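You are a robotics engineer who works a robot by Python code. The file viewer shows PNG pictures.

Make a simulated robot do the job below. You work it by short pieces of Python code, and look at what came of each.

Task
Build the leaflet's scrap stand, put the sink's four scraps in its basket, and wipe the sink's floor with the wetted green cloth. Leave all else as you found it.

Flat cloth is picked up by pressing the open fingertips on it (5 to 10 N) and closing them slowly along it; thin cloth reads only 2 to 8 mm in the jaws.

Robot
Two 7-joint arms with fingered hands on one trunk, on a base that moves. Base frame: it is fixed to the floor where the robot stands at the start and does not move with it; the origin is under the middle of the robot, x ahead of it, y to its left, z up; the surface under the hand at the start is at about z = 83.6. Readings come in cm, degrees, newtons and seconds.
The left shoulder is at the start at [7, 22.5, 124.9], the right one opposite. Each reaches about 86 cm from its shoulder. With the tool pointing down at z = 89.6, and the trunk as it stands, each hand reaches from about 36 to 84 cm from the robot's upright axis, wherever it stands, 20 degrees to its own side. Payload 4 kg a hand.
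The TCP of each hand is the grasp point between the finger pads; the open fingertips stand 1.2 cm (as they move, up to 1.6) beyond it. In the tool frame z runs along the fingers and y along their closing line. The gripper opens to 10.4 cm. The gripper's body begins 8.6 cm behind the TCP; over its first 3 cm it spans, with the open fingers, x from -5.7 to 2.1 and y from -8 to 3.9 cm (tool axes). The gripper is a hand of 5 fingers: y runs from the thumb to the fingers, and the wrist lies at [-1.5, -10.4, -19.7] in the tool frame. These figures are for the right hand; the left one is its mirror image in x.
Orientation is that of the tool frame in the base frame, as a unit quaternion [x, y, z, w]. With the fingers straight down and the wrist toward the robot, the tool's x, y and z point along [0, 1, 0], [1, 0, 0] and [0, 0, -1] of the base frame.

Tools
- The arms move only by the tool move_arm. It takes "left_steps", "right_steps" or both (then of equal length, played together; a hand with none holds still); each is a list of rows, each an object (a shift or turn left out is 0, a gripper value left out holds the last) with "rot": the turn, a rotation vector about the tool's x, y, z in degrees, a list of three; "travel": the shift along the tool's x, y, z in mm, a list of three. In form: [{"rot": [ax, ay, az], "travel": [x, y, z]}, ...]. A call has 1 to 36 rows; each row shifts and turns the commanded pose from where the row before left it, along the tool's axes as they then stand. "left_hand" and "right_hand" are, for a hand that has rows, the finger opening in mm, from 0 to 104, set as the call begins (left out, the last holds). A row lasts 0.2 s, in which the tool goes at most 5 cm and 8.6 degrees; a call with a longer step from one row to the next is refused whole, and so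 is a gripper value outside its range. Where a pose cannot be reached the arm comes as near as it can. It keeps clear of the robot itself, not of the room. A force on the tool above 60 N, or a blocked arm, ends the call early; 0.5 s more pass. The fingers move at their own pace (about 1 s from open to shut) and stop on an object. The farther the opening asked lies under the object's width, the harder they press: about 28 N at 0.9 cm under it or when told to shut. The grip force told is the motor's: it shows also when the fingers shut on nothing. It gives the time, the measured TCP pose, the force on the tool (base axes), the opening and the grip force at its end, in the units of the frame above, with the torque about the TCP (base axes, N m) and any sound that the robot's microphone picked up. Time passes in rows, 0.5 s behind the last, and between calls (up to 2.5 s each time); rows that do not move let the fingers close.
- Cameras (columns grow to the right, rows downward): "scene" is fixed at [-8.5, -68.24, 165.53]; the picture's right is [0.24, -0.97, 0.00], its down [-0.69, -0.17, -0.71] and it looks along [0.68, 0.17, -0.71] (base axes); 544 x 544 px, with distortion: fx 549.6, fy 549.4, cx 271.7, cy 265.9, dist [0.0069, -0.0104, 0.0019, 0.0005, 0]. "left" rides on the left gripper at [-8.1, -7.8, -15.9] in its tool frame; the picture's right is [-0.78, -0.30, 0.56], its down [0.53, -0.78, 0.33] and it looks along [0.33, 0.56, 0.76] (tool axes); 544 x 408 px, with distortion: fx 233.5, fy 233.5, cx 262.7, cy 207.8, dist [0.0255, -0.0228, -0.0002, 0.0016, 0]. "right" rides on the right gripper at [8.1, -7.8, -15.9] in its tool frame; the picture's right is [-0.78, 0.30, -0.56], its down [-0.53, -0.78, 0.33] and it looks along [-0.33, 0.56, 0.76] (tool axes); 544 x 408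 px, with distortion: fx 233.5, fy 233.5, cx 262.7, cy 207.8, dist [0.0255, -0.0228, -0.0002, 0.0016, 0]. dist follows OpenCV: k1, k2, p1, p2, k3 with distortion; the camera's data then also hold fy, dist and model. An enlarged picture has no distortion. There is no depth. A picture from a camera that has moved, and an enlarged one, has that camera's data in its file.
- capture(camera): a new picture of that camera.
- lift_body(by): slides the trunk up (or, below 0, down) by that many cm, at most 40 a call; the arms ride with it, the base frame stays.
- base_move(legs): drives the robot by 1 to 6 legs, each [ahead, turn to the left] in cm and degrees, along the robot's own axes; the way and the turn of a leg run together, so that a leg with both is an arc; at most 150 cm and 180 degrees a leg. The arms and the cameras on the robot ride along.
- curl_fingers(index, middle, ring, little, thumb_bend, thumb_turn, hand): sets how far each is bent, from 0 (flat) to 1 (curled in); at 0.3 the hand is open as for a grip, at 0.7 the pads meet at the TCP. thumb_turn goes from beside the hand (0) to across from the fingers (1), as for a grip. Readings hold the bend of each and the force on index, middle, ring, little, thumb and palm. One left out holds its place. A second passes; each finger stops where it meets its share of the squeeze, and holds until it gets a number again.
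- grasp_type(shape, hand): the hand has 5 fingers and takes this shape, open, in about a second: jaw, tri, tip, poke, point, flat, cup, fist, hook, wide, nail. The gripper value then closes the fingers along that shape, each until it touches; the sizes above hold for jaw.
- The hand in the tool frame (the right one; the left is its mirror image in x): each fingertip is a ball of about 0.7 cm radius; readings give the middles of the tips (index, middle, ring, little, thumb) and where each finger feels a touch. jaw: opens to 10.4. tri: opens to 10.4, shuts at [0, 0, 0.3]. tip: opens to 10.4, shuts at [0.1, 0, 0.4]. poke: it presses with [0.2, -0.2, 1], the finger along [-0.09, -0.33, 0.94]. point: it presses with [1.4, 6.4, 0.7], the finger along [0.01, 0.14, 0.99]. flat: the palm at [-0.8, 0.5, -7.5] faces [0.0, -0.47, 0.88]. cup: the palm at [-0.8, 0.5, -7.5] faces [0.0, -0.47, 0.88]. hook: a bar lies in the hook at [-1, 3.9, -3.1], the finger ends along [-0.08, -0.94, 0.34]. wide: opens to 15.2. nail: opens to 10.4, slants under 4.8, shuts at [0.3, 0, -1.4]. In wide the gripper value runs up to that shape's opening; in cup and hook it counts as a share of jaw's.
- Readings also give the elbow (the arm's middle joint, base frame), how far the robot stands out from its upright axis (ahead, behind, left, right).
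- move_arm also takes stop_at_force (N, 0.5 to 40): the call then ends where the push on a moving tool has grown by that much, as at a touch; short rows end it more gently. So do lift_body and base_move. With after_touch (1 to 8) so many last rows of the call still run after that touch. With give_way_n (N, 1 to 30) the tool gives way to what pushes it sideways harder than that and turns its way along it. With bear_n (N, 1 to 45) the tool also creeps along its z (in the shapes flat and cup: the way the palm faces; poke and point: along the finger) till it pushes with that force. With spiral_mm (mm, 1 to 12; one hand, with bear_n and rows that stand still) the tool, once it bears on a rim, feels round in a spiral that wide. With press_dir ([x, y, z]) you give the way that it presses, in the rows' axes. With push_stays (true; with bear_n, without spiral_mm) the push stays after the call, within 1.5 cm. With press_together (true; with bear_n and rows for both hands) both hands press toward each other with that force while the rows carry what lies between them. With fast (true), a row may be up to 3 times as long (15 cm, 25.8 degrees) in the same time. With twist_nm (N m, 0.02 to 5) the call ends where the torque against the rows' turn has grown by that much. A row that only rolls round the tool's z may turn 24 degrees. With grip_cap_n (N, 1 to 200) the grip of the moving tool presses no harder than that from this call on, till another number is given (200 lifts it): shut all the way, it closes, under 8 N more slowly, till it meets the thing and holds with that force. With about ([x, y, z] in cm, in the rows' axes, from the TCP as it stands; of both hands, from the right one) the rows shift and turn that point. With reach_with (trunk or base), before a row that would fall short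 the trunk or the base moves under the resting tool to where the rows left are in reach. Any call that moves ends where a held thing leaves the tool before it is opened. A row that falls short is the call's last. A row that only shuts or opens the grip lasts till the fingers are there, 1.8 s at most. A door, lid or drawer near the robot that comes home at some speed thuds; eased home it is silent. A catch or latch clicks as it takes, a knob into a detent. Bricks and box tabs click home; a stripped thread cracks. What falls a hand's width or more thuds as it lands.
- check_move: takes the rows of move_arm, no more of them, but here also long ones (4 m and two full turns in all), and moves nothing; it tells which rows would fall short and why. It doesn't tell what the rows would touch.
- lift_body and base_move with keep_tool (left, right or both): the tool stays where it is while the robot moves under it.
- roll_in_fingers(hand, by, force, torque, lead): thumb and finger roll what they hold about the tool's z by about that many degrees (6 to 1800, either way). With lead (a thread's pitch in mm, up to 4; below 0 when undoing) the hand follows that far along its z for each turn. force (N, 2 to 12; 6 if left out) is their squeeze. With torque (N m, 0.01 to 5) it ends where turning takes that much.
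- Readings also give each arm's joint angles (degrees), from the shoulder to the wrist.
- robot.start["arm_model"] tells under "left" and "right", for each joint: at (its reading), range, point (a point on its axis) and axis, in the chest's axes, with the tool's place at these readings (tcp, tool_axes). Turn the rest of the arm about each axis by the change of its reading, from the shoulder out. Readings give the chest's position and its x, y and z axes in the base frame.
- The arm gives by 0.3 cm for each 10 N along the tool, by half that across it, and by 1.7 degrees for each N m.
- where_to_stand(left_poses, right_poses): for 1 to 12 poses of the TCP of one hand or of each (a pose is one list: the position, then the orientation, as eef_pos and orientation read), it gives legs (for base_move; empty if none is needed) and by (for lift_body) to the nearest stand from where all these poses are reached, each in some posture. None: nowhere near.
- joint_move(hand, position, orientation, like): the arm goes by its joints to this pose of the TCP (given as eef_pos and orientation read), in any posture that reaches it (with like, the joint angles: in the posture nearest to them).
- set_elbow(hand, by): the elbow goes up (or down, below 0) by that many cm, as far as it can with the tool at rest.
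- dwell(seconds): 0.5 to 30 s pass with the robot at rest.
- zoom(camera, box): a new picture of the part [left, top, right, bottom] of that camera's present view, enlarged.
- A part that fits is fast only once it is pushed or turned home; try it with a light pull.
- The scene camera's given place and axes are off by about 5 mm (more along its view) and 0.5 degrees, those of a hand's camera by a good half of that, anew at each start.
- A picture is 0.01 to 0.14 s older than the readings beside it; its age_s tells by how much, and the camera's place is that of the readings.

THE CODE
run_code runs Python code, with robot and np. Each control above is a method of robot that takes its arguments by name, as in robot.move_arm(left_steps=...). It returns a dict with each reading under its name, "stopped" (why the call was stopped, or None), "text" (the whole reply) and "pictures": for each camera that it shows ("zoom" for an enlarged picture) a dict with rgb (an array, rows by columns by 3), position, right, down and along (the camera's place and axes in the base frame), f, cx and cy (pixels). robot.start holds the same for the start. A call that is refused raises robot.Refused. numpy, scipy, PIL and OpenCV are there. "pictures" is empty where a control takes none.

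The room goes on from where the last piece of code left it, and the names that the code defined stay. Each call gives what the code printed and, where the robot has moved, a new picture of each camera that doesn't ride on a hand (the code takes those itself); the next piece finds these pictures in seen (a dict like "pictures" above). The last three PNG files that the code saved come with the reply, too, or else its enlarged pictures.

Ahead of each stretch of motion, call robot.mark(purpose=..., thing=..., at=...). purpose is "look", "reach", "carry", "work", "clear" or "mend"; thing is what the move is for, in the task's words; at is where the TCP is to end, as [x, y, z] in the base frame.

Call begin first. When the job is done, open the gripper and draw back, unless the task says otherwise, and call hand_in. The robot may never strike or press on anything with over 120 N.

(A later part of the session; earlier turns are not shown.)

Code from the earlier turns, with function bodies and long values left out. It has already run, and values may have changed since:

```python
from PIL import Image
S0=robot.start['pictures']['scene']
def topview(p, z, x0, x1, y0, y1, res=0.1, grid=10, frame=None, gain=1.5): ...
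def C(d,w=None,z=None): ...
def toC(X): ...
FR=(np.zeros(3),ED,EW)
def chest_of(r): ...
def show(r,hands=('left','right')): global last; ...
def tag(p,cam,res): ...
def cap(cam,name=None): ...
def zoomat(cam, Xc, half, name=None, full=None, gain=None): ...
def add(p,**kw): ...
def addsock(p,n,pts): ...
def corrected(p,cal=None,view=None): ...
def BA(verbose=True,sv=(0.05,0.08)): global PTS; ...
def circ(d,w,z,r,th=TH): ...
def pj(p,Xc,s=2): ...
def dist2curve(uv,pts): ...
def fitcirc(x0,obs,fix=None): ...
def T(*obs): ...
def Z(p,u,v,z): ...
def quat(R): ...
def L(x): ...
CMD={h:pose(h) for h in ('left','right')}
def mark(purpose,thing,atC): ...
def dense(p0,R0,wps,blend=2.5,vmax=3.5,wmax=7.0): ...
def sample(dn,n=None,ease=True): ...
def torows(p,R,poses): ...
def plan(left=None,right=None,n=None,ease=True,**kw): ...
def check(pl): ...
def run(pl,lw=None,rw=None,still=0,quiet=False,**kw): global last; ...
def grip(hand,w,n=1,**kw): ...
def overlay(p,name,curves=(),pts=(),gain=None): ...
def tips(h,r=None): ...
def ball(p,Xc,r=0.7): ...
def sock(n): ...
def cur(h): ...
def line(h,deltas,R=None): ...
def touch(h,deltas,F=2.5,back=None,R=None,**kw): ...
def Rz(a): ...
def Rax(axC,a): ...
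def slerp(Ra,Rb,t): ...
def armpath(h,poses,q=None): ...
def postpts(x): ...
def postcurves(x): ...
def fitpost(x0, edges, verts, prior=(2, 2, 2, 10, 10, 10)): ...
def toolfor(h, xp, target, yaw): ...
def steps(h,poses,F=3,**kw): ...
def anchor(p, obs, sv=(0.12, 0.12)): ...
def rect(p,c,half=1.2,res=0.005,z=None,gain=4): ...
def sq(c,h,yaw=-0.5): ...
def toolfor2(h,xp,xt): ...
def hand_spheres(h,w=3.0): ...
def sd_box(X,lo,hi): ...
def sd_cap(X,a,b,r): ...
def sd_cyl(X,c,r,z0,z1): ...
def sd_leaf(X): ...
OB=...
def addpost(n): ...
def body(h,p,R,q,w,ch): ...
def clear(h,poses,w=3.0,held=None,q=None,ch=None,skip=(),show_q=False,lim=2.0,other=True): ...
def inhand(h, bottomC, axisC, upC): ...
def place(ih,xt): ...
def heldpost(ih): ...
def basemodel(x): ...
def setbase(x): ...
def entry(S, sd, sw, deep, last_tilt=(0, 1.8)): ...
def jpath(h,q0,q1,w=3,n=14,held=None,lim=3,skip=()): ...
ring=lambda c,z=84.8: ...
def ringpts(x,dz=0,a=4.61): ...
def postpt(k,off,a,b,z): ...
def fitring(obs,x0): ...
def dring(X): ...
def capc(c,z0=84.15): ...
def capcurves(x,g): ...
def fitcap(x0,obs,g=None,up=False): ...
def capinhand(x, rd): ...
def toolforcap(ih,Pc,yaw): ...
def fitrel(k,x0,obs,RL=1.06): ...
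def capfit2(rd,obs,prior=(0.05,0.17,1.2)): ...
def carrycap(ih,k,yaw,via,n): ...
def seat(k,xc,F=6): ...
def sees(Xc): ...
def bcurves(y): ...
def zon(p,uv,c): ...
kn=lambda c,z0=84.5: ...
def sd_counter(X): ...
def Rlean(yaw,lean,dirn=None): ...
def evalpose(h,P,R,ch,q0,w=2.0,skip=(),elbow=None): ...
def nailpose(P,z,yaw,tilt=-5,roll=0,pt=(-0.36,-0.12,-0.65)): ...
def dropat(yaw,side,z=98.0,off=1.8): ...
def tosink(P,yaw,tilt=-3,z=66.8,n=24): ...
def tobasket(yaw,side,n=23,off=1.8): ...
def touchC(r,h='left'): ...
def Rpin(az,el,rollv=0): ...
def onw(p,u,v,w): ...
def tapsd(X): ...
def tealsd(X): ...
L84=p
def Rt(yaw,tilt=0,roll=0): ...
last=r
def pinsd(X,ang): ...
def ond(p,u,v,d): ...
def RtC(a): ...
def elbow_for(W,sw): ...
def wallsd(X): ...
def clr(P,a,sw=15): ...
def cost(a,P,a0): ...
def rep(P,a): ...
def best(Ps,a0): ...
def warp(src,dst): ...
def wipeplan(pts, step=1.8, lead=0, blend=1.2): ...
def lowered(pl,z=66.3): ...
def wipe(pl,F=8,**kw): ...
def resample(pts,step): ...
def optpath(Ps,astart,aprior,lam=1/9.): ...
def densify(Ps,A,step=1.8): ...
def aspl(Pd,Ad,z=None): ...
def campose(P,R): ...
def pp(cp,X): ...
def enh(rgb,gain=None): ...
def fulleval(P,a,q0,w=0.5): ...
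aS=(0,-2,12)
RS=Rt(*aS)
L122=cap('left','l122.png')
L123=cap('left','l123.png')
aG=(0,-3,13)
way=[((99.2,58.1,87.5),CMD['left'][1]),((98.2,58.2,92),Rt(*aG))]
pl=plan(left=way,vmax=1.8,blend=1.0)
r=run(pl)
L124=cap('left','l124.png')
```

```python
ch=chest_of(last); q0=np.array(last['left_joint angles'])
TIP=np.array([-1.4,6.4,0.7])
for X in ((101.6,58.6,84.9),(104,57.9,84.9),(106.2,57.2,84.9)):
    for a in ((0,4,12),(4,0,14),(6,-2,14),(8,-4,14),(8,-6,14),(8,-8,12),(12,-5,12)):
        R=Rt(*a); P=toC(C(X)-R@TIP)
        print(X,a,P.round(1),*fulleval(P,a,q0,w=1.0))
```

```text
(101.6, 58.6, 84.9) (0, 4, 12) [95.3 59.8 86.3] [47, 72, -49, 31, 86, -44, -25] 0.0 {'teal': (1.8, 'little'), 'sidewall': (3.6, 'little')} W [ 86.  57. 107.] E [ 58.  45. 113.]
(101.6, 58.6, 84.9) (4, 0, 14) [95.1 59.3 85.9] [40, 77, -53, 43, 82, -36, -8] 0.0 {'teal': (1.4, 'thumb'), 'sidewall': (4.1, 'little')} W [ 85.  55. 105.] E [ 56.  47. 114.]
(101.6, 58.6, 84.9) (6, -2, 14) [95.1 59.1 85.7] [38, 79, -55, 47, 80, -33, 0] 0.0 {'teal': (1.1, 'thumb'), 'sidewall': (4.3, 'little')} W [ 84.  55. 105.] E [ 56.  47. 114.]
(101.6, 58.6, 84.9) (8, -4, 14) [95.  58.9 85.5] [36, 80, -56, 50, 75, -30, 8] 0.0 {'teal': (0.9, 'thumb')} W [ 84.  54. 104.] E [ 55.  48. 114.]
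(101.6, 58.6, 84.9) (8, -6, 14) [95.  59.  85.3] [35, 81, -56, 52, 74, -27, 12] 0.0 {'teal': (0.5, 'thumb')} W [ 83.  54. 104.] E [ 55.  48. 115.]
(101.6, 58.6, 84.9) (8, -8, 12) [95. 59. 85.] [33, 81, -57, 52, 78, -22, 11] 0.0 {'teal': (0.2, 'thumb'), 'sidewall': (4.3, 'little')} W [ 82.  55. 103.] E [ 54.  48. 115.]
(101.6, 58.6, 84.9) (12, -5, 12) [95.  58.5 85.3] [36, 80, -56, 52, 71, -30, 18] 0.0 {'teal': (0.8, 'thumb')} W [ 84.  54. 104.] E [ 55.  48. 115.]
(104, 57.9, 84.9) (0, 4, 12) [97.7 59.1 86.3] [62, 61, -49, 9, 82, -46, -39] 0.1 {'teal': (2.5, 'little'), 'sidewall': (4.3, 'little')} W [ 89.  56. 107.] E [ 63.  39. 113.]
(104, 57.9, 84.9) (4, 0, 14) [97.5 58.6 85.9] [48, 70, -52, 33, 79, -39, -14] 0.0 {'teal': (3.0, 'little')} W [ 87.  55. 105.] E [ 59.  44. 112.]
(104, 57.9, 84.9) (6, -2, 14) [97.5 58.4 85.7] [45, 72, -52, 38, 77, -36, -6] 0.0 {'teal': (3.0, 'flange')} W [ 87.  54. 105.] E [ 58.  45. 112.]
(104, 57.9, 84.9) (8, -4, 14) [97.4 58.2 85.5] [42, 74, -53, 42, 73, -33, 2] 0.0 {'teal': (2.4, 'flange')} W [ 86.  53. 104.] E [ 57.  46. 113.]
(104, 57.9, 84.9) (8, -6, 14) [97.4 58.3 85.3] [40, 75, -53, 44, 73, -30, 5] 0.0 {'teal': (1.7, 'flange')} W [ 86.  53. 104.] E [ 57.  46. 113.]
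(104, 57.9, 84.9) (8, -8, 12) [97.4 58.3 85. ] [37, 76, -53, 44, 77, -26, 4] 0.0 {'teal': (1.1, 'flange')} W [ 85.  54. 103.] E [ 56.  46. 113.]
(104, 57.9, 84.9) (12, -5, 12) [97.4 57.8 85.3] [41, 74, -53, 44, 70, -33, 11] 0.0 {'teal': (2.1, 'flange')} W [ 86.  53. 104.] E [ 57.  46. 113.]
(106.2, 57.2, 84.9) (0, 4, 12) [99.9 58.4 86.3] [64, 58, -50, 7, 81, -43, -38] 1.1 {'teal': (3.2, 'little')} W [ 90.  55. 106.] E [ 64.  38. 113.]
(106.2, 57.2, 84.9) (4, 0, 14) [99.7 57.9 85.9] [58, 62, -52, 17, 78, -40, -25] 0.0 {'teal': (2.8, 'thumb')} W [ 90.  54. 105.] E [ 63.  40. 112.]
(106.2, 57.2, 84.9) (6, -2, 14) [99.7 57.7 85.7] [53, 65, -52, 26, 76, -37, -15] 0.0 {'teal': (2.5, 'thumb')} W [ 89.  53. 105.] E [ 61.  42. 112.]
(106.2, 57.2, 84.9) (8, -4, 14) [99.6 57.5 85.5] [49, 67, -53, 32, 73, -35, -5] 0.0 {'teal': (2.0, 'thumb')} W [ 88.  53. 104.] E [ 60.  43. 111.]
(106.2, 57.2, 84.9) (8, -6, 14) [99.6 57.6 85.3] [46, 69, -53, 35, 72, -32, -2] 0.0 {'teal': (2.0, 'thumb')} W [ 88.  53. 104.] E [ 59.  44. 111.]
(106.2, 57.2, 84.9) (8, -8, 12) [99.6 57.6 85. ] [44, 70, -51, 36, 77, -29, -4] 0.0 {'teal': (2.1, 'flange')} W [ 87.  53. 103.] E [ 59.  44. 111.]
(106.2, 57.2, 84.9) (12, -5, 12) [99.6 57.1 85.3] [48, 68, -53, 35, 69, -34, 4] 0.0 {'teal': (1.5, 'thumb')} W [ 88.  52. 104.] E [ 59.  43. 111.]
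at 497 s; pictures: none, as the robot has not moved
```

```python
mark('reach','green cloth',(95.5,59.4,86.2))
r=robot.grasp_type(shape='point',hand='left'); show(r,('left',))
print(r['left_fingertips'],r['left_bend']); print(tips('left'))
TIP=np.array(r['left_fingertips'][0])
aA=(3,2,12); RA=Rt(*aA); PA=C((101.8,58.4,85.9))-RA@TIP
pl=plan(left=[(tuple(toC(PA)+np.array([0.6,-0.3,3.0])),RA),(tuple(toC(PA)),RA)],vmax=1.6,blend=1.0); print(len(pl['left']),toC(PA))
q=clear('left',pl['left'],w=1.0,lim=3.0,show_q=2)
print(toC(PA+np.array(r['left_fingertips'])@RA.T))
L125=cap('left','l125.png')
```

```text
t 498.1 stopped None base [17.27, -12.79, -69.4] chest [17.13, -13.05, 119.8]
left C [98.35 58.47 91.82] y [ 1.   -0.    0.06] z [ 0.06  0.22 -0.97] F [-1.2   0.64 -0.6 ] T [ 0.03 -0.01  0.  ] w 0.02 g 0.1 ff [0.1, 0.0, 0.0, 0.0, 0.0, 0.0]
   q [49.7, 75.2, -49.1, 39.1, 82.3, -41.5, -18.6] elbow [ 57.43  45.55 114.22]
[[-1.39, 6.84, -0.23], [1.01, -0.77, -5.22], [2.43, -0.85, -5.89], [3.69, -1.11, -5.98], [-1.9, 3.29, -2.7]] [0.25, 0.96, 0.97, 0.95, 0.97, 0.57]
[[105.18  57.05  92.14]
 [ 97.27  58.31  97.08]
 [ 97.13  59.54  98.04]
 [ 96.85  60.75  98.39]
 [101.5   56.01  94.23]]
7 [94.9  59.42 86.2 ]
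0 [97.9 58.3 91.7] [ 49.  76. -50.  41.  82. -42. -17.] 0.0 0.0 elb [ 57.  46. 115.]
2 [96.2 58.9 89.9] [ 47.  77. -51.  41.  83. -43. -14.] 0.0 0.0 elb [ 57.  46. 115.]
4 [95.2 59.3 87.5] [ 44.  76. -51.  40.  85. -42. -14.] 0.0 0.0 elb [ 57.  46. 114.]
6 [94.9 59.4 86.2] [ 42.  76. -51.  39.  86. -40. -15.] 0.0 0.0 elb [ 57.  46. 113.]
clearances<3: {('teal', 'little'): (2.1, 6), ('counter', 'tip'): (0.8, 6), ('teal', 'thumb'): (1.4, 6), ('counter', 'fing'): (2.3, 6), ('counter', 'thumb'): (2.8, 6)}
[[101.8   58.4   85.9 ]
 [ 94.32  59.29  91.54]
 [ 94.2   60.54  92.49]
 [ 93.89  61.74  92.85]
 [ 98.39  57.19  88.33]]
at 498 s; pictures: scene, l125.png
```

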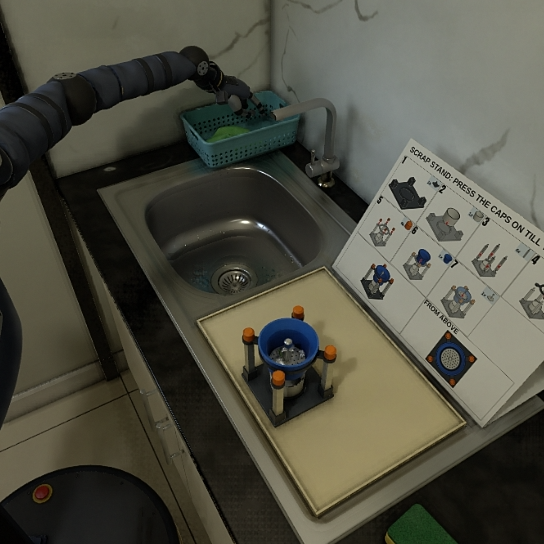

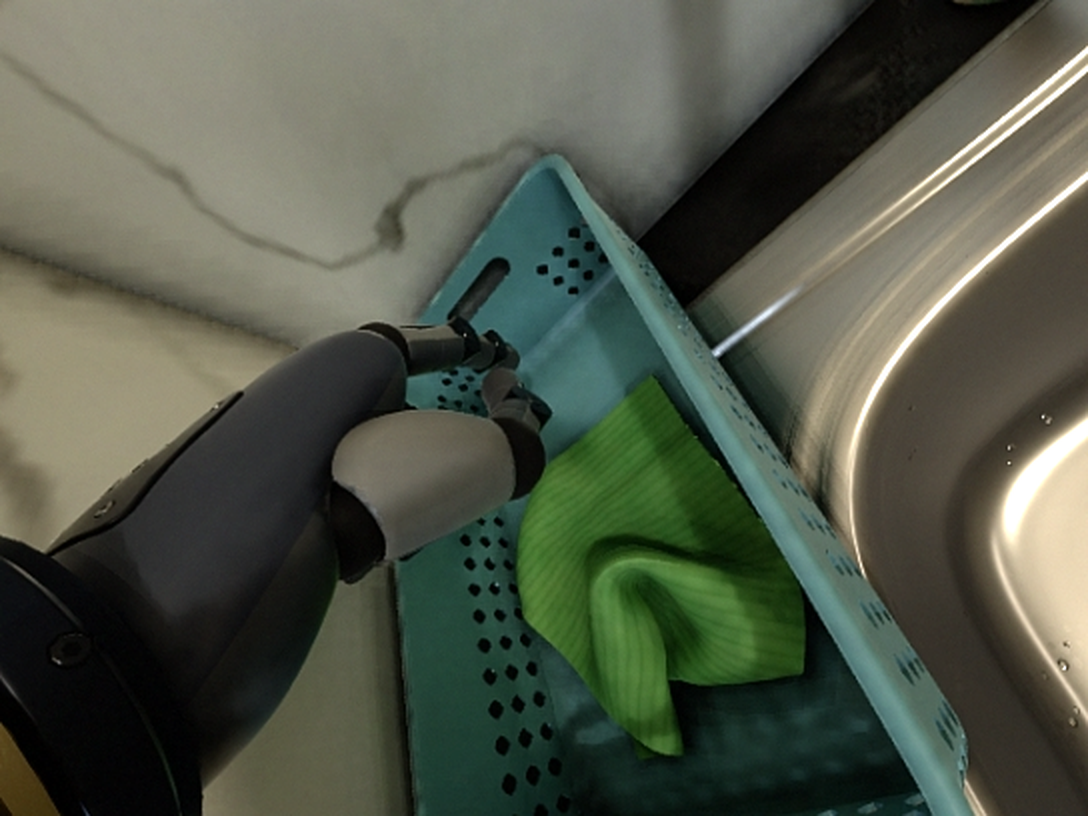

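```python
aA=(3,4.5,11); RA=Rt(*aA); aB=(6,-0.5,13.5); RB=Rt(*aB)
XA=np.array((102.1,58.4,85.75)); XB=np.array((106.3,57.2,85.75))
PA=C(XA)-RA@TIP
pl=plan(left=[(tuple(toC(PA)+np.array([0.7,-0.3,3.0])),RA),(tuple(toC(PA)),RA)],vmax=1.6,blend=1.0)
st=[(PA,RA)]*3
for t in (0.1,0.25,0.42,0.6,0.78,0.92,1.0):
    R=slerp(RA,RB,t); st.append((C(XA+(XB-XA)*t)-R@TIP,R))
q=clear('left',pl['left']+[(p-np.array([0,0,0.5]),R) for p,R in st],w=1.0,lim=2.5,show_q=3)
rr=robot.check_move(left_steps=torows(*CMD['left'],pl['left']+[(p-np.array([0,0,0.5]),R) for p,R in st])); print(rr['text'])
```

```text
0 [97.9 58.3 91.7] [ 49.  76. -50.  40.  82. -43. -17.] 0.0 0.0 elb [ 57.  46. 115.]
3 [95.8 59.1 88.8] [ 51.  73. -50.  33.  82. -48. -19.] 0.0 0.0 elb [ 59.  45. 114.]
6 [95.2 59.4 86.3] [ 47.  72. -50.  32.  84. -45. -20.] 0.0 0.0 elb [ 58.  45. 113.]
9 [95.2 59.4 85.8] [ 47.  71. -50.  31.  85. -45. -21.] 0.0 0.0 elb [ 59.  44. 113.]
12 [96.9 58.8 85.6] [ 50.  68. -51.  28.  81. -42. -19.] 0.0 0.0 elb [ 60.  43. 112.]
15 [99.  58.  85.3] [ 54.  64. -52.  23.  78. -39. -18.] 0.0 0.0 elb [ 61.  41. 112.]
16 [99.4 57.9 85.3] [ 55.  63. -52.  22.  77. -39. -18.] 0.0 0.0 elb [ 62.  41. 111.]
clearances<2.5: {('ring', 'fing'): (-0.4, 0), ('ring', 'ring'): (1.1, 0), ('ring', 'palm'): (-0.6, 16), ('counter', 'tip'): (-0.1, 16), ('teal', 'little'): (1.9, 7), ('teal', 'thumb'): (2.0, 7), ('counter', 'fing'): (1.4, 16), ('counter', 'thumb'): (1.7, 16)}
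every row is in reach
left fingertips at the last pose, as now bent (base frame): [[115.7, -34.6, 85.1], [110.6, -28.9, 90.3], [111.2, -27.8, 91.4], [111.8, -26.8, 91.7], [112.4, -33.3, 87.3]]
at 498 s; pictures: scene
```

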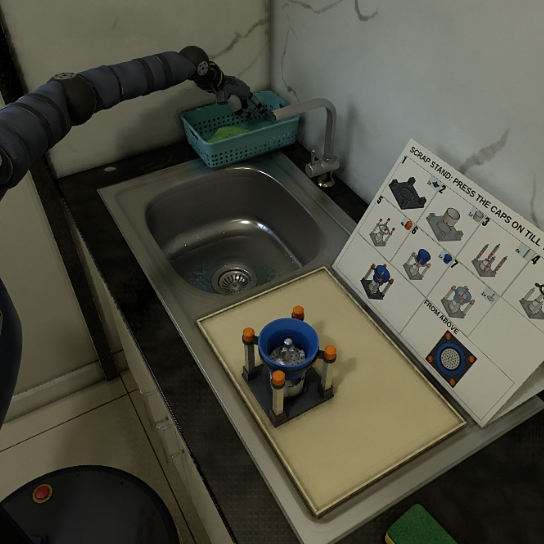

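```python
OB['ring']=lambda X: np.hypot(np.maximum(np.hypot(X[:,0]-70.45,X[:,1]+11.72)-10,0),np.maximum(X[:,2]-98,0))
mark('reach','green cloth',tuple(toC(PA).round(1)))
r=run(pl)
mark('work','green cloth',tuple(toC(st[-1][0]).round(1)))
r=wipe({'left':st},4)
print(tips('left'))
L126=cap('left','l126.png')
ZS126=zoomat('scene',(100,58,90),62,'zs126.png')
Image.fromarray(np.hstack([topview(corrected(L84),84.9,84,115,46,70,0.04,5,FR,1.8),topview(corrected(L126),84.9,84,115,46,70,0.04,5,FR,1.8)])).save('tv.png')
```

```text
t 500.0 stopped None base [17.27, -12.79, -69.4] chest [17.12, -13.06, 119.81]
left C [95.47 59.58 86.06] y [ 1.    0.07 -0.07] z [-0.08  0.19 -0.98] F [0.   0.99 0.5 ] T [ 0.02 -0.05  0.01] w 9.59 g 0.0 ff [0.0, 0.0, 0.1, 0.0, 0.0, 0.0]
   q [46.9, 71.1, -48.7, 31.0, 83.8, -44.3, -20.4] elbow [ 58.37  44.34 112.5 ]
   >> left joints allow a turn about the tool's z of: [0.0, -70.0]
   err [ 0.26  0.18 -0.26] [ 0.12 -0.54  0.38] rows 7
t 502.4 stopped None base [17.27, -12.79, -69.4] chest [16.92, -13.01, 119.94]
left C [99.55 57.86 85.55] y [0.99 0.11 0.02] z [-0.01  0.23 -0.97] F [-0.35 -0.07  1.4 ] T [ 0.02 -0.12  0.04] w 9.59 g 0.1 ff [0.0, 0.1, 0.1, 0.0, 0.0, 0.0]
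   q [55.1, 62.6, -49.7, 20.0, 76.5, -38.7, -20.5] elbow [ 61.92  40.51 111.08]
   >> left joints allow a turn about the tool's z of: [0.0, 0.0]
   err [ 0.2  -0.03 -0.24] [-0.18 -0.52  0.11] rows 10
bend [0.29, 1.0, 1.0, 1.0, 0.99, 0.87] tips [[-1.4, 6.22, -0.04], [1.02, -0.61, -5.65], [2.5, -0.98, -6.35], [3.65, -0.98, -6.56], [-1.79, 3.08, -2.69]]
[[105.88  57.15  85.38]
 [ 98.87  57.48  91.27]
 [ 98.35  58.71  92.29]
 [ 98.23  59.77  92.75]
 [102.82  55.83  87.81]]
at 502 s; pictures: scene, l126.png, zs126.png, tv.png
```

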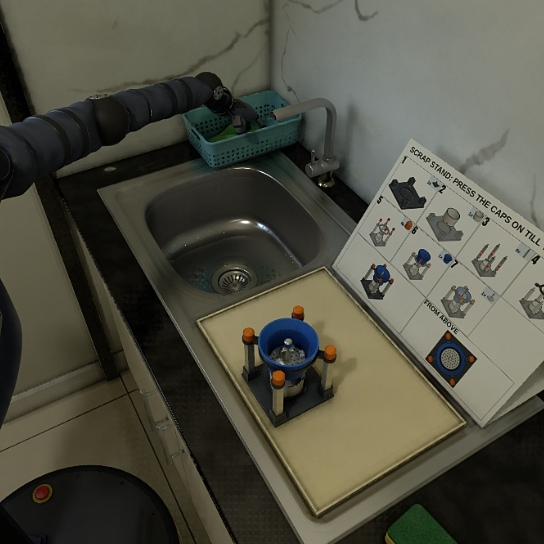

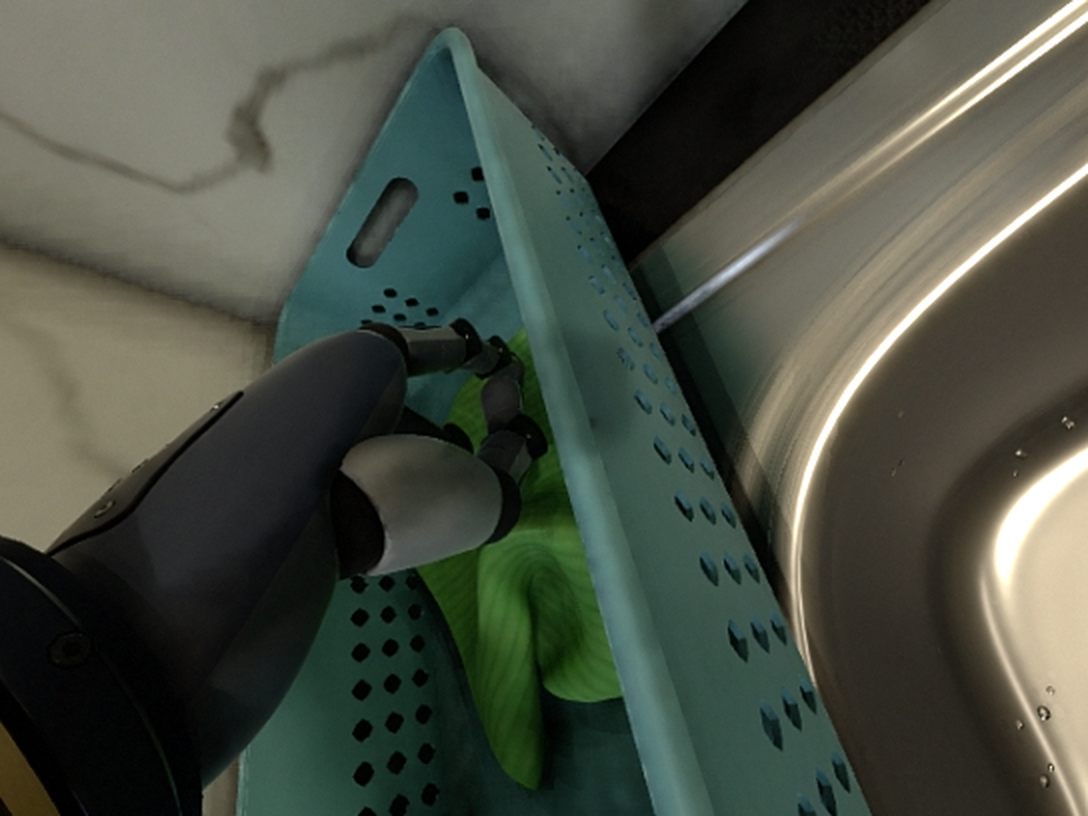

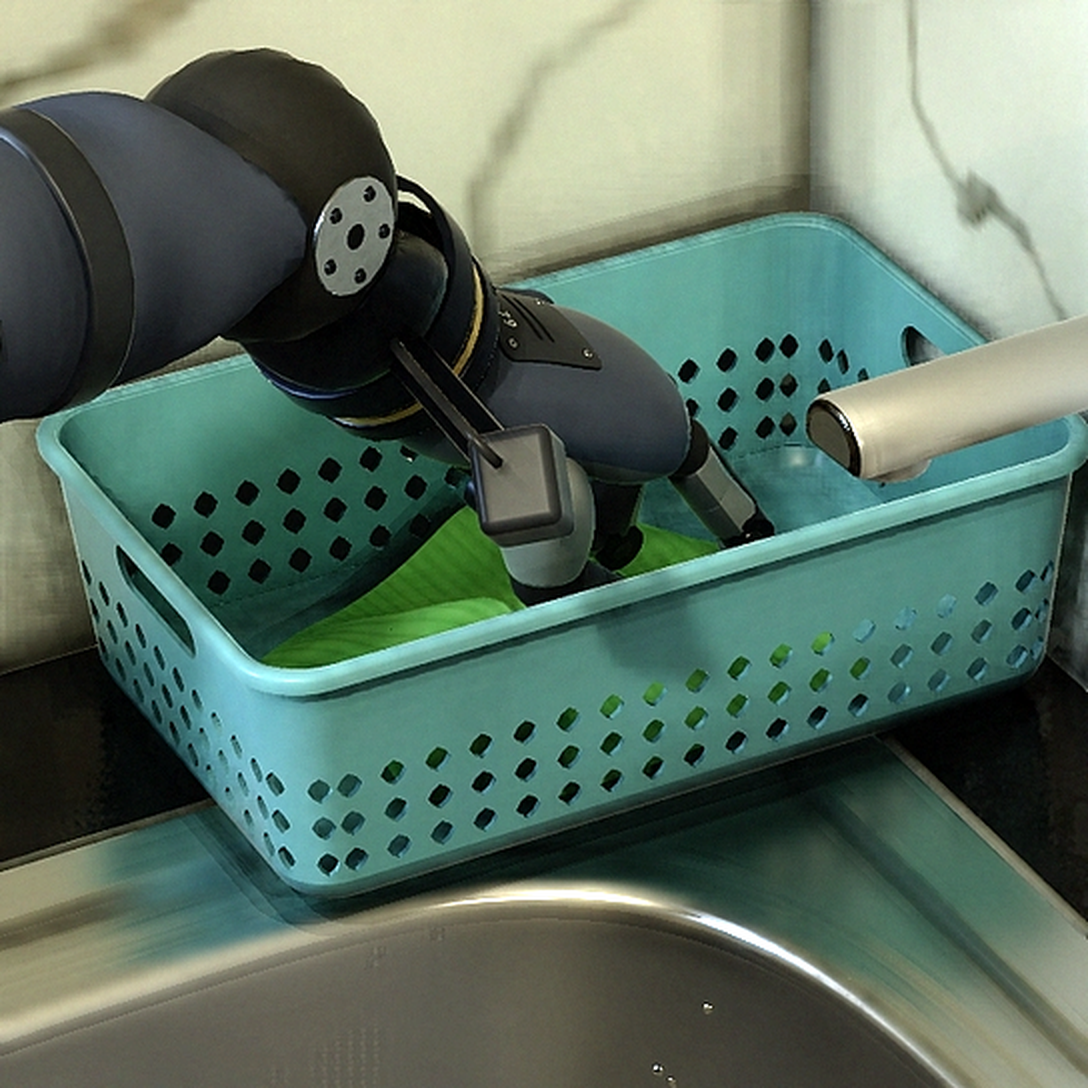

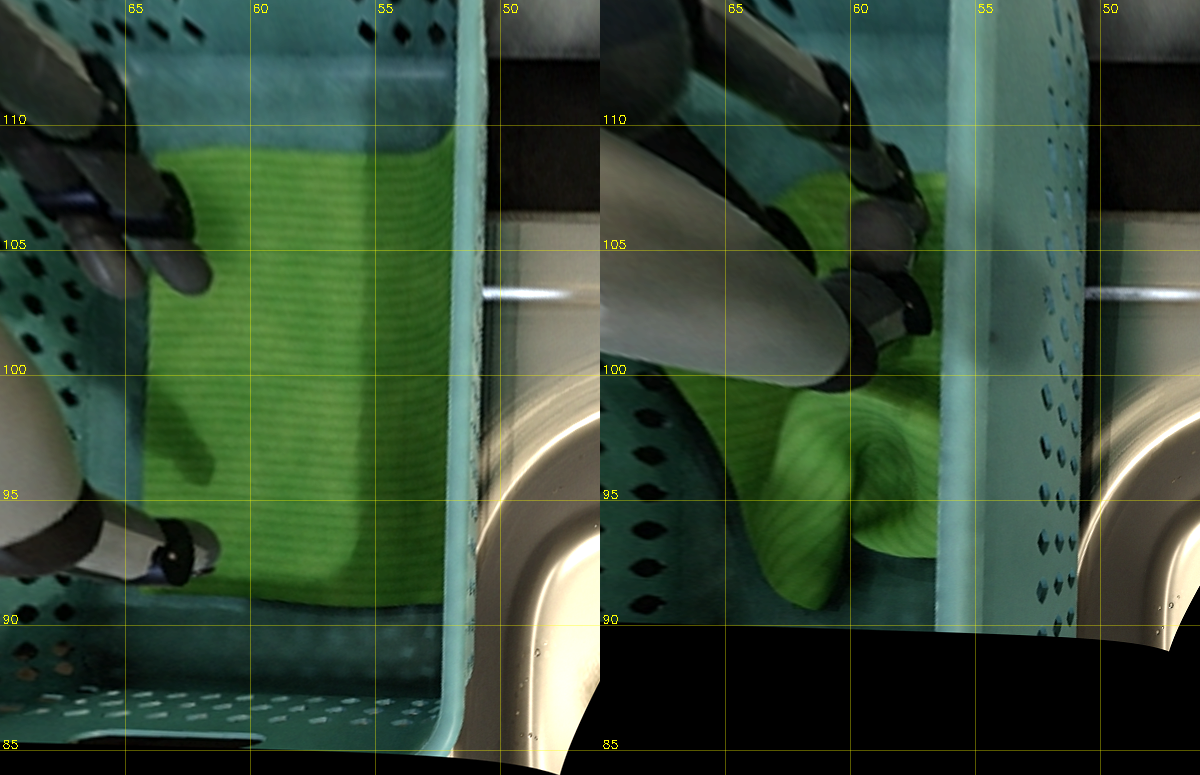

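```python
aH=(6,0,8)
way=[((99.3,57.9,88.2),CMD['left'][1]),((97.5,57.6,95),Rt(6,0,11)),((94.5,56.5,100),Rt(*aH))]
pl=plan(left=way,vmax=2.4,blend=1.5); print(len(pl['left']))
q=clear('left',pl['left'],w=1.0,lim=3.0,show_q=2)
mark('clear','green cloth',(94.5,56.5,100))
r=run(pl)
L127=cap('left','l127.png')
ZS127=zoomat('scene',(100,58,90),62,'zs127.png')
Image.fromarray(np.hstack([topview(corrected(L84),84.9,84,115,46,70,0.04,5,FR,1.8),topview(corrected(L127),84.9,84,115,46,70,0.04,5,FR,1.8)])).save('tv.png')
```

```text
9
0 [99.5 57.9 86.2] [ 55.  63. -50.  22.  76. -39. -19.] 0.0 0.0 elb [ 62.  41. 112.]
2 [98.7 57.8 90.3] [ 54.  71. -51.  34.  74. -44. -11.] 0.0 0.0 elb [ 59.  44. 114.]
4 [97.6 57.6 94.5] [ 55.  76. -51.  42.  74. -50.  -7.] 0.0 0.0 elb [ 58.  46. 116.]
6 [95.6 56.9 98.2] [ 54.  83. -50.  52.  77. -53.  -2.] 0.0 0.0 elb [ 55.  48. 118.]
8 [ 94.5  56.5 100. ] [ 54.  87. -50.  57.  79. -55.  -1.] 0.0 0.0 elb [ 54.  49. 119.]
clearances<3: {('counter', 'tip'): (0.9, 0), ('counter', 'fing'): (2.4, 0), ('counter', 'thumb'): (2.6, 0), ('teal', 'thumb'): (2.7, 0)}
t 504.5 stopped None base [17.27, -12.79, -69.4] chest [16.99, -13.06, 119.93]
left C [ 94.39  56.53 100.03] y [0.99 0.11 0.  ] z [-0.01  0.14 -0.99] F [ 0.42  0.14 -0.3 ] T [-0.01 -0.04  0.01] w 0.0 g 0.1 ff [0.1, 0.0, 0.0, 0.0, 0.1, 0.1]
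   q [51.0, 87.1, -47.8, 57.6, 78.5, -54.8, 0.1] elbow [ 53.52  49.45 119.04]
   >> left joints allow a turn about the tool's z of: [30.0, -100.0]
   err [-0.11  0.03  0.03] [ 0.11 -0.05  0.07] rows 9
at 505 s; pictures: scene, l127.png, zs127.png, tv.png
```

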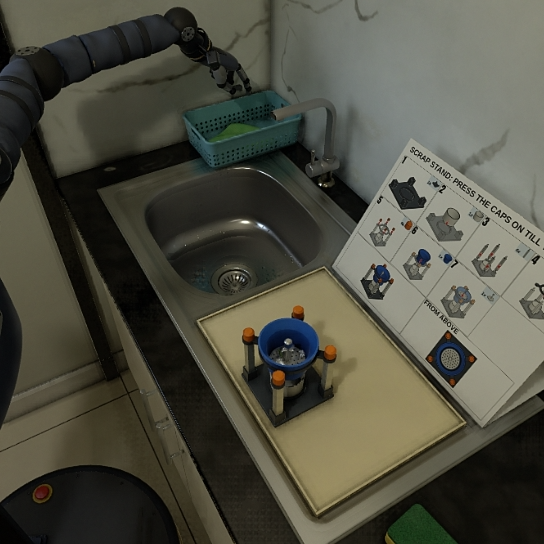

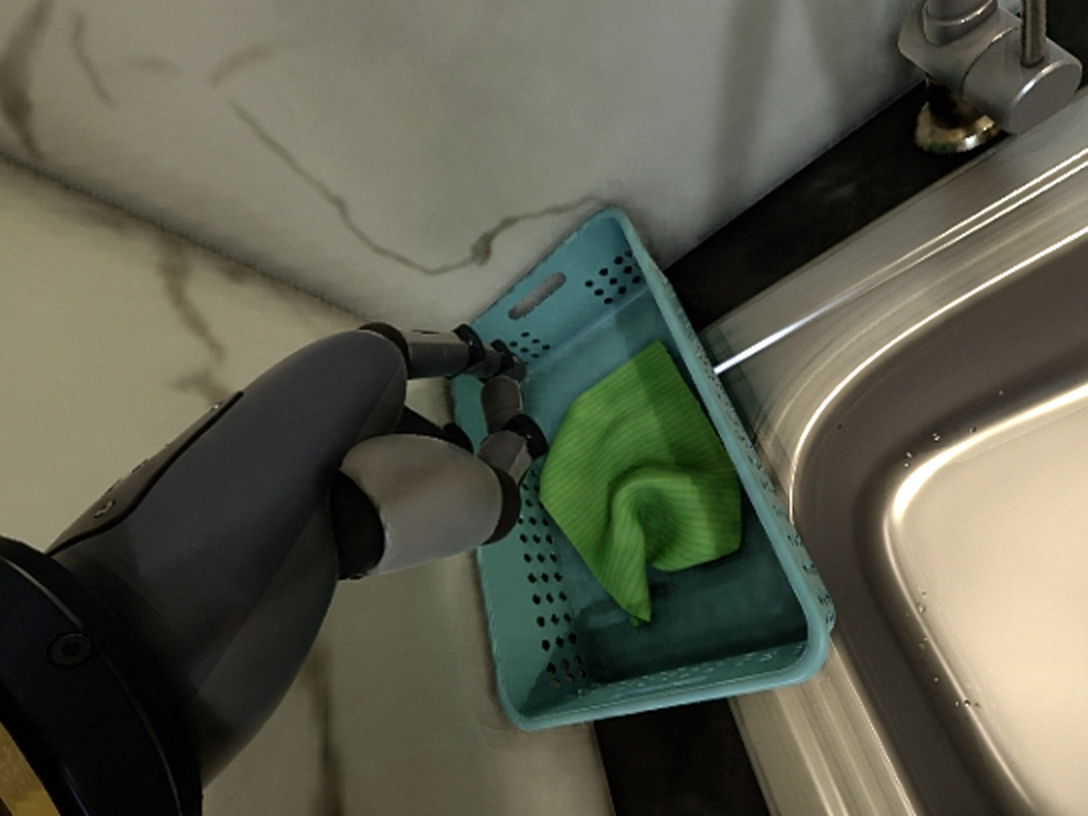

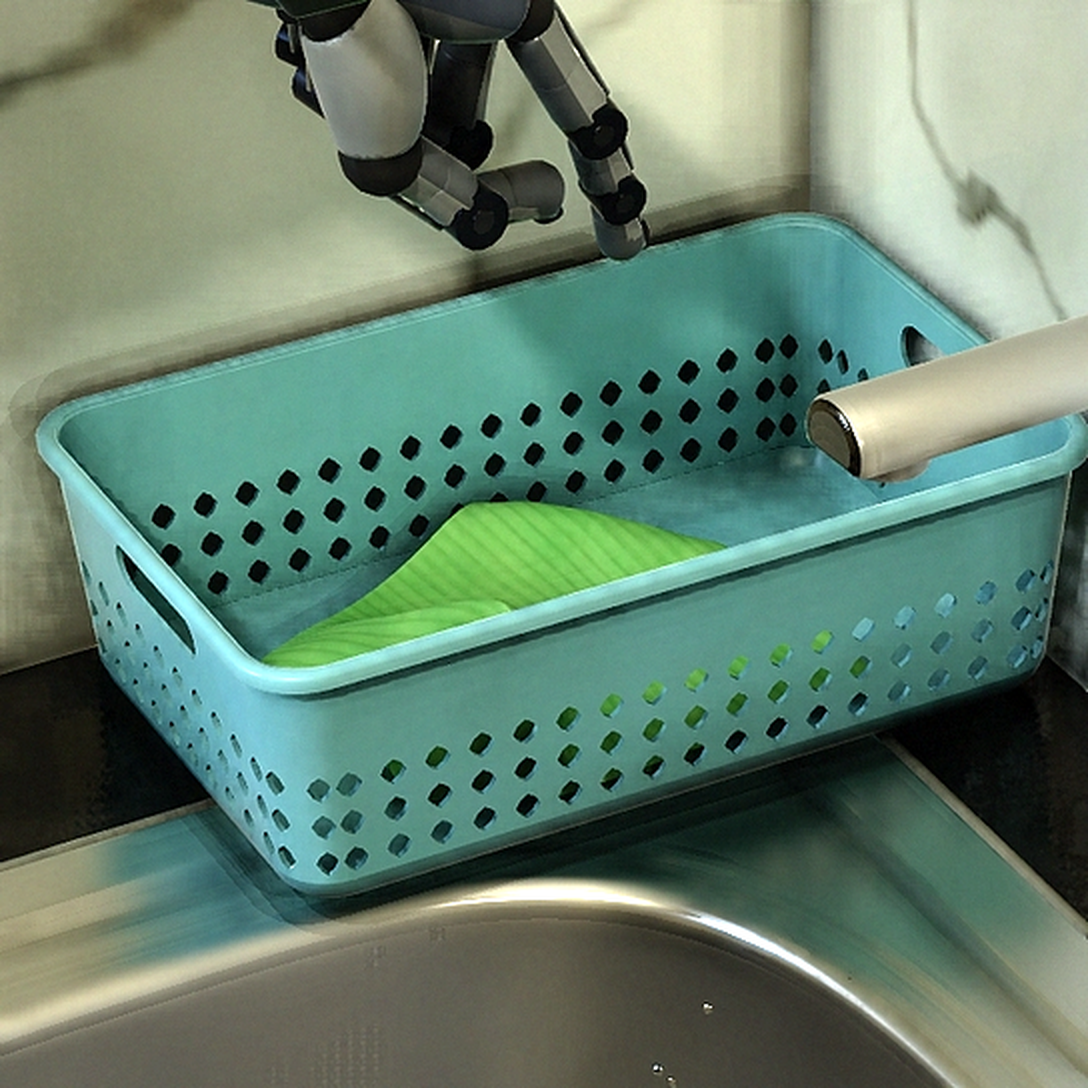

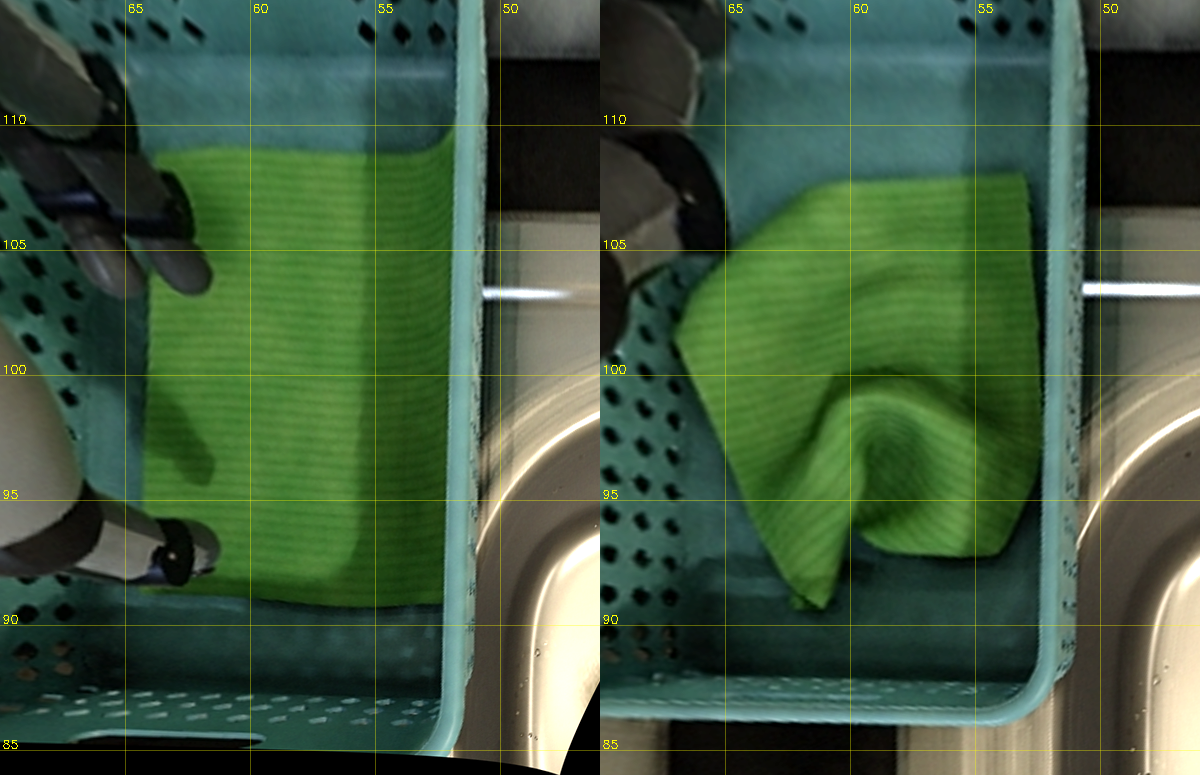

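```python
RE=Rt(15,6,0)
way=[((86,50,103),Rt(10,3,4)),((70,38,103),RE)]
pl=plan(left=way,vmax=3.5); print(len(pl['left']))
q=clear('left',pl['left'],w=10.4,lim=5.0,show_q=3)
rr=robot.check_move(left_steps=torows(*CMD['left'],pl['left'])); print(rr['text'])
if rr['text'].startswith('every row'):
    mark('clear','green cloth',(70,38,103))
    r=run(pl)
    r=robot.grasp_type(shape='jaw',hand='left'); show(r)
    L128=cap('left','l128.png')
    S128=cap('scene','s128.png')
    ZS128=zoomat('scene',(70.45,-11.72,91),62,'zs128.png')
```

```text
11
0 [ 93.7  55.9 100.3] [ 50.  89. -49.  61.  80. -55.   3.] 0.0 0.0 elb [ 53.  49. 120.]
3 [ 86.1  50.1 102.8] [ 49. 105. -55.  88.  83. -54.  24.] 0.0 0.0 elb [ 46.  52. 126.]
6 [ 78.1  44.1 103. ] [ 51. 118. -61. 111.  81. -53.  43.] 0.0 0.0 elb [ 40.  52. 130.]
9 [ 70.7  38.5 103. ] [ 53. 127. -63. 130.  78. -54.  57.] 0.0 0.0 elb [ 35.  51. 132.]
10 [ 70.  38. 103.] [ 53. 128. -63. 131.  77. -55.  58.] 0.0 0.0 elb [ 35.  51. 132.]
clearances<5: {}
every row is in reach
left fingertips at the last pose, as now bent (base frame): [[81.1, -26.9, 102.2], [76.8, -21.7, 108.6], [77.3, -20.3, 109.3], [78.0, -19.2, 109.6], [78.4, -25.8, 105.2]]
t 507.1 stopped None base [17.27, -12.79, -69.4] chest [17.2, -13.02, 119.94]
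left C [ 69.94  38.12 102.91] y [ 0.96  0.26 -0.1 ] z [-0.1  -0.03 -0.99] F [-0.71 -0.28  0.5 ] T [-0.01 -0.01 -0.03] w 0.0 g 0.1 ff [0.0, 0.1, 0.0, 0.1, 0.1, 0.1]
   q [53.8, 127.7, -63.1, 131.6, 76.7, -54.5, 58.9] elbow [ 34.68  51.48 132.02]
   >> left joints allow a turn about the tool's z of: [150.0, -160.0]
   err [-0.06  0.12 -0.09] [ 0.1  -0.18  0.11] rows 11
t 508.0 stopped None base [17.27, -12.79, -69.4] chest [17.21, -13.04, 119.94]
left C [ 70.    38.12 102.89] y [ 0.96  0.26 -0.1 ] z [-0.1  -0.03 -0.99] F [ 0.71 -0.57  0.2 ] T [-0.   -0.01 -0.01] w 9.56 g 0.1 ff [0.0, 0.0, 0.0, 0.0, 0.0, 0.1]
   q [53.7, 127.7, -63.1, 131.5, 76.9, -54.5, 58.6] elbow [ 34.97  51.07 131.85]
right C [ 40.21 -52.86  99.01] y [ 1.    0.07 -0.  ] z [-0.  0. -1.] F [-0.42 -0.28 -1.2 ] T [ 0.05  0.01 -0.01] w 2.99 g 0.0 ff [0.0, 0.1, 0.1, 0.0, 0.0, 0.0]
   q [-13.8, 58.3, 36.3, 118.2, 80.9, -85.0, -16.8] elbow [  4.2  -45.58 103.81]
at 510 s; pictures: scene, l128.png, s128.png, zs128.png
```

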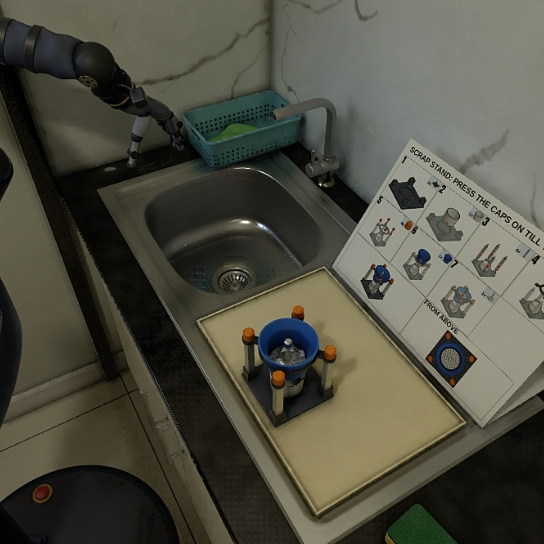

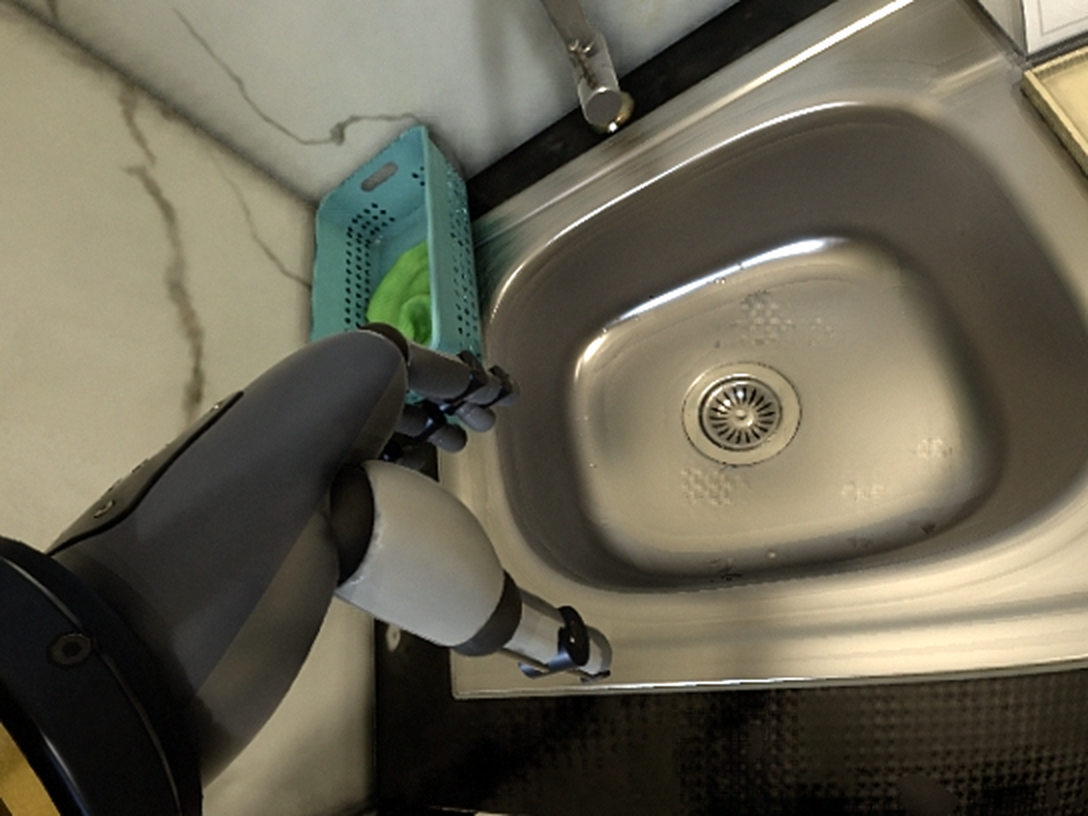

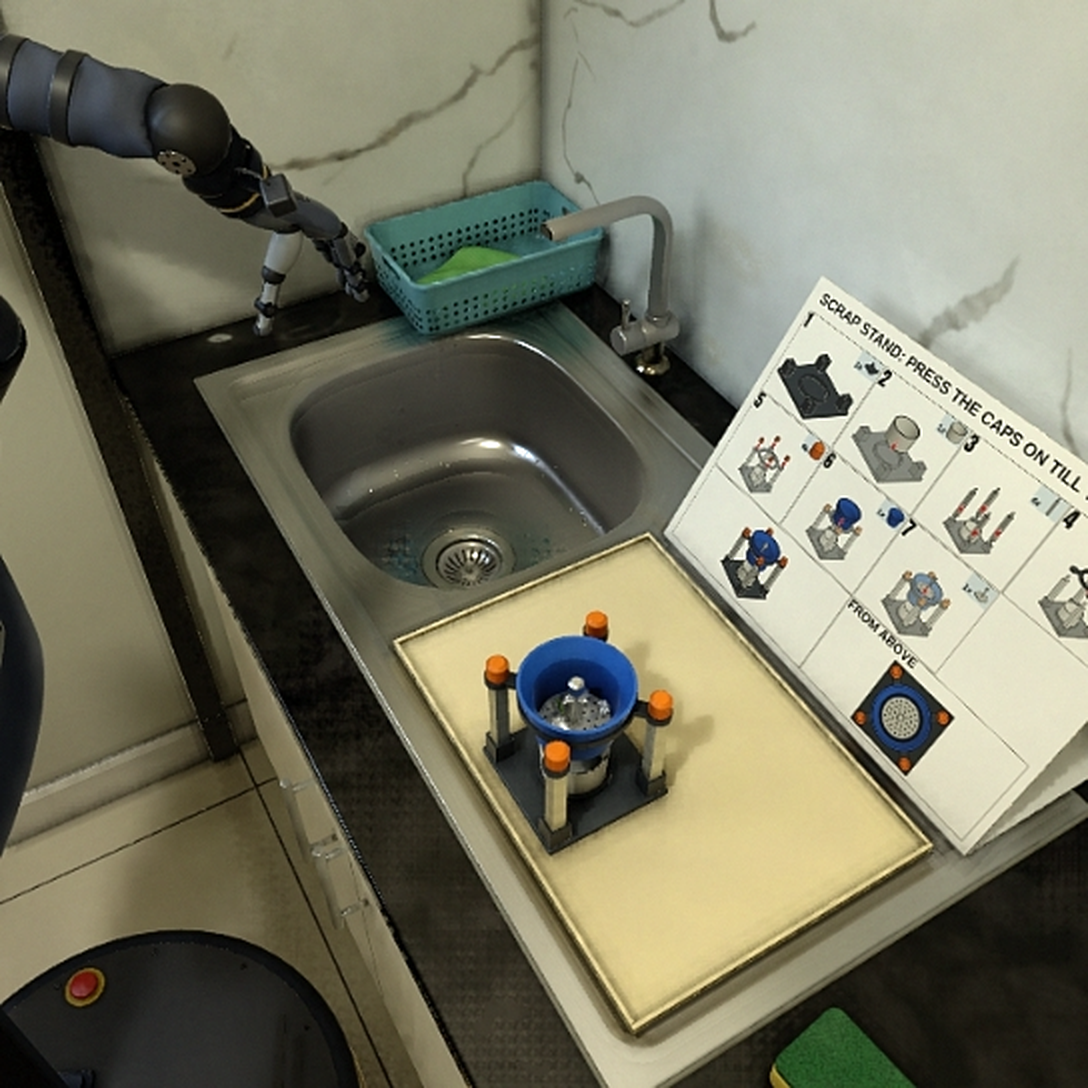

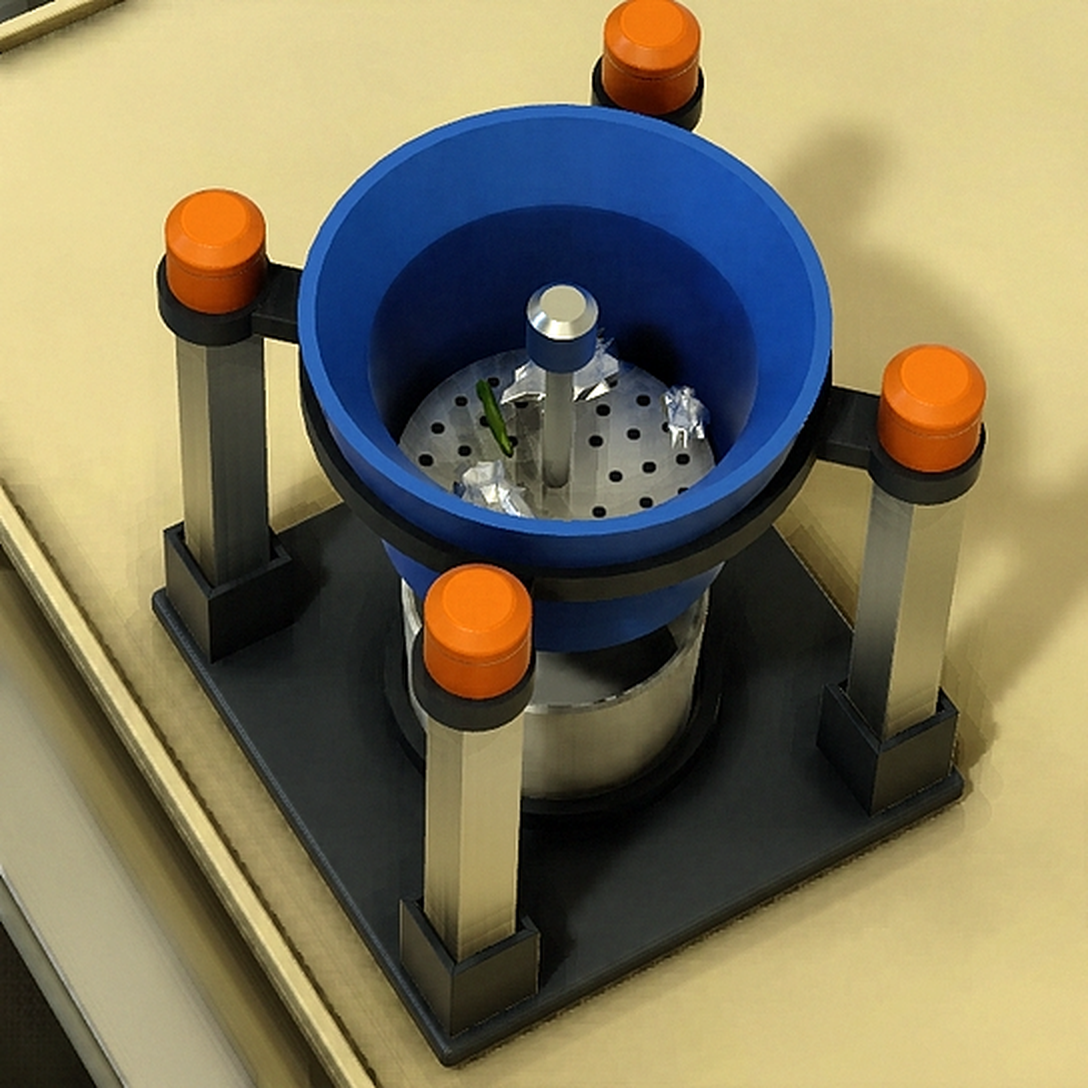

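```python
a=enh(S0['rgb']); b=enh(S128['rgb'])
Image.fromarray(np.hstack([a,b])).resize((1632,816),Image.LANCZOS).save('cmp.png')
zf=zoomat('left',(82.5,32,64.7),125,'zf.png')
```

```text
at 512 s; pictures: cmp.png, zf.png
```

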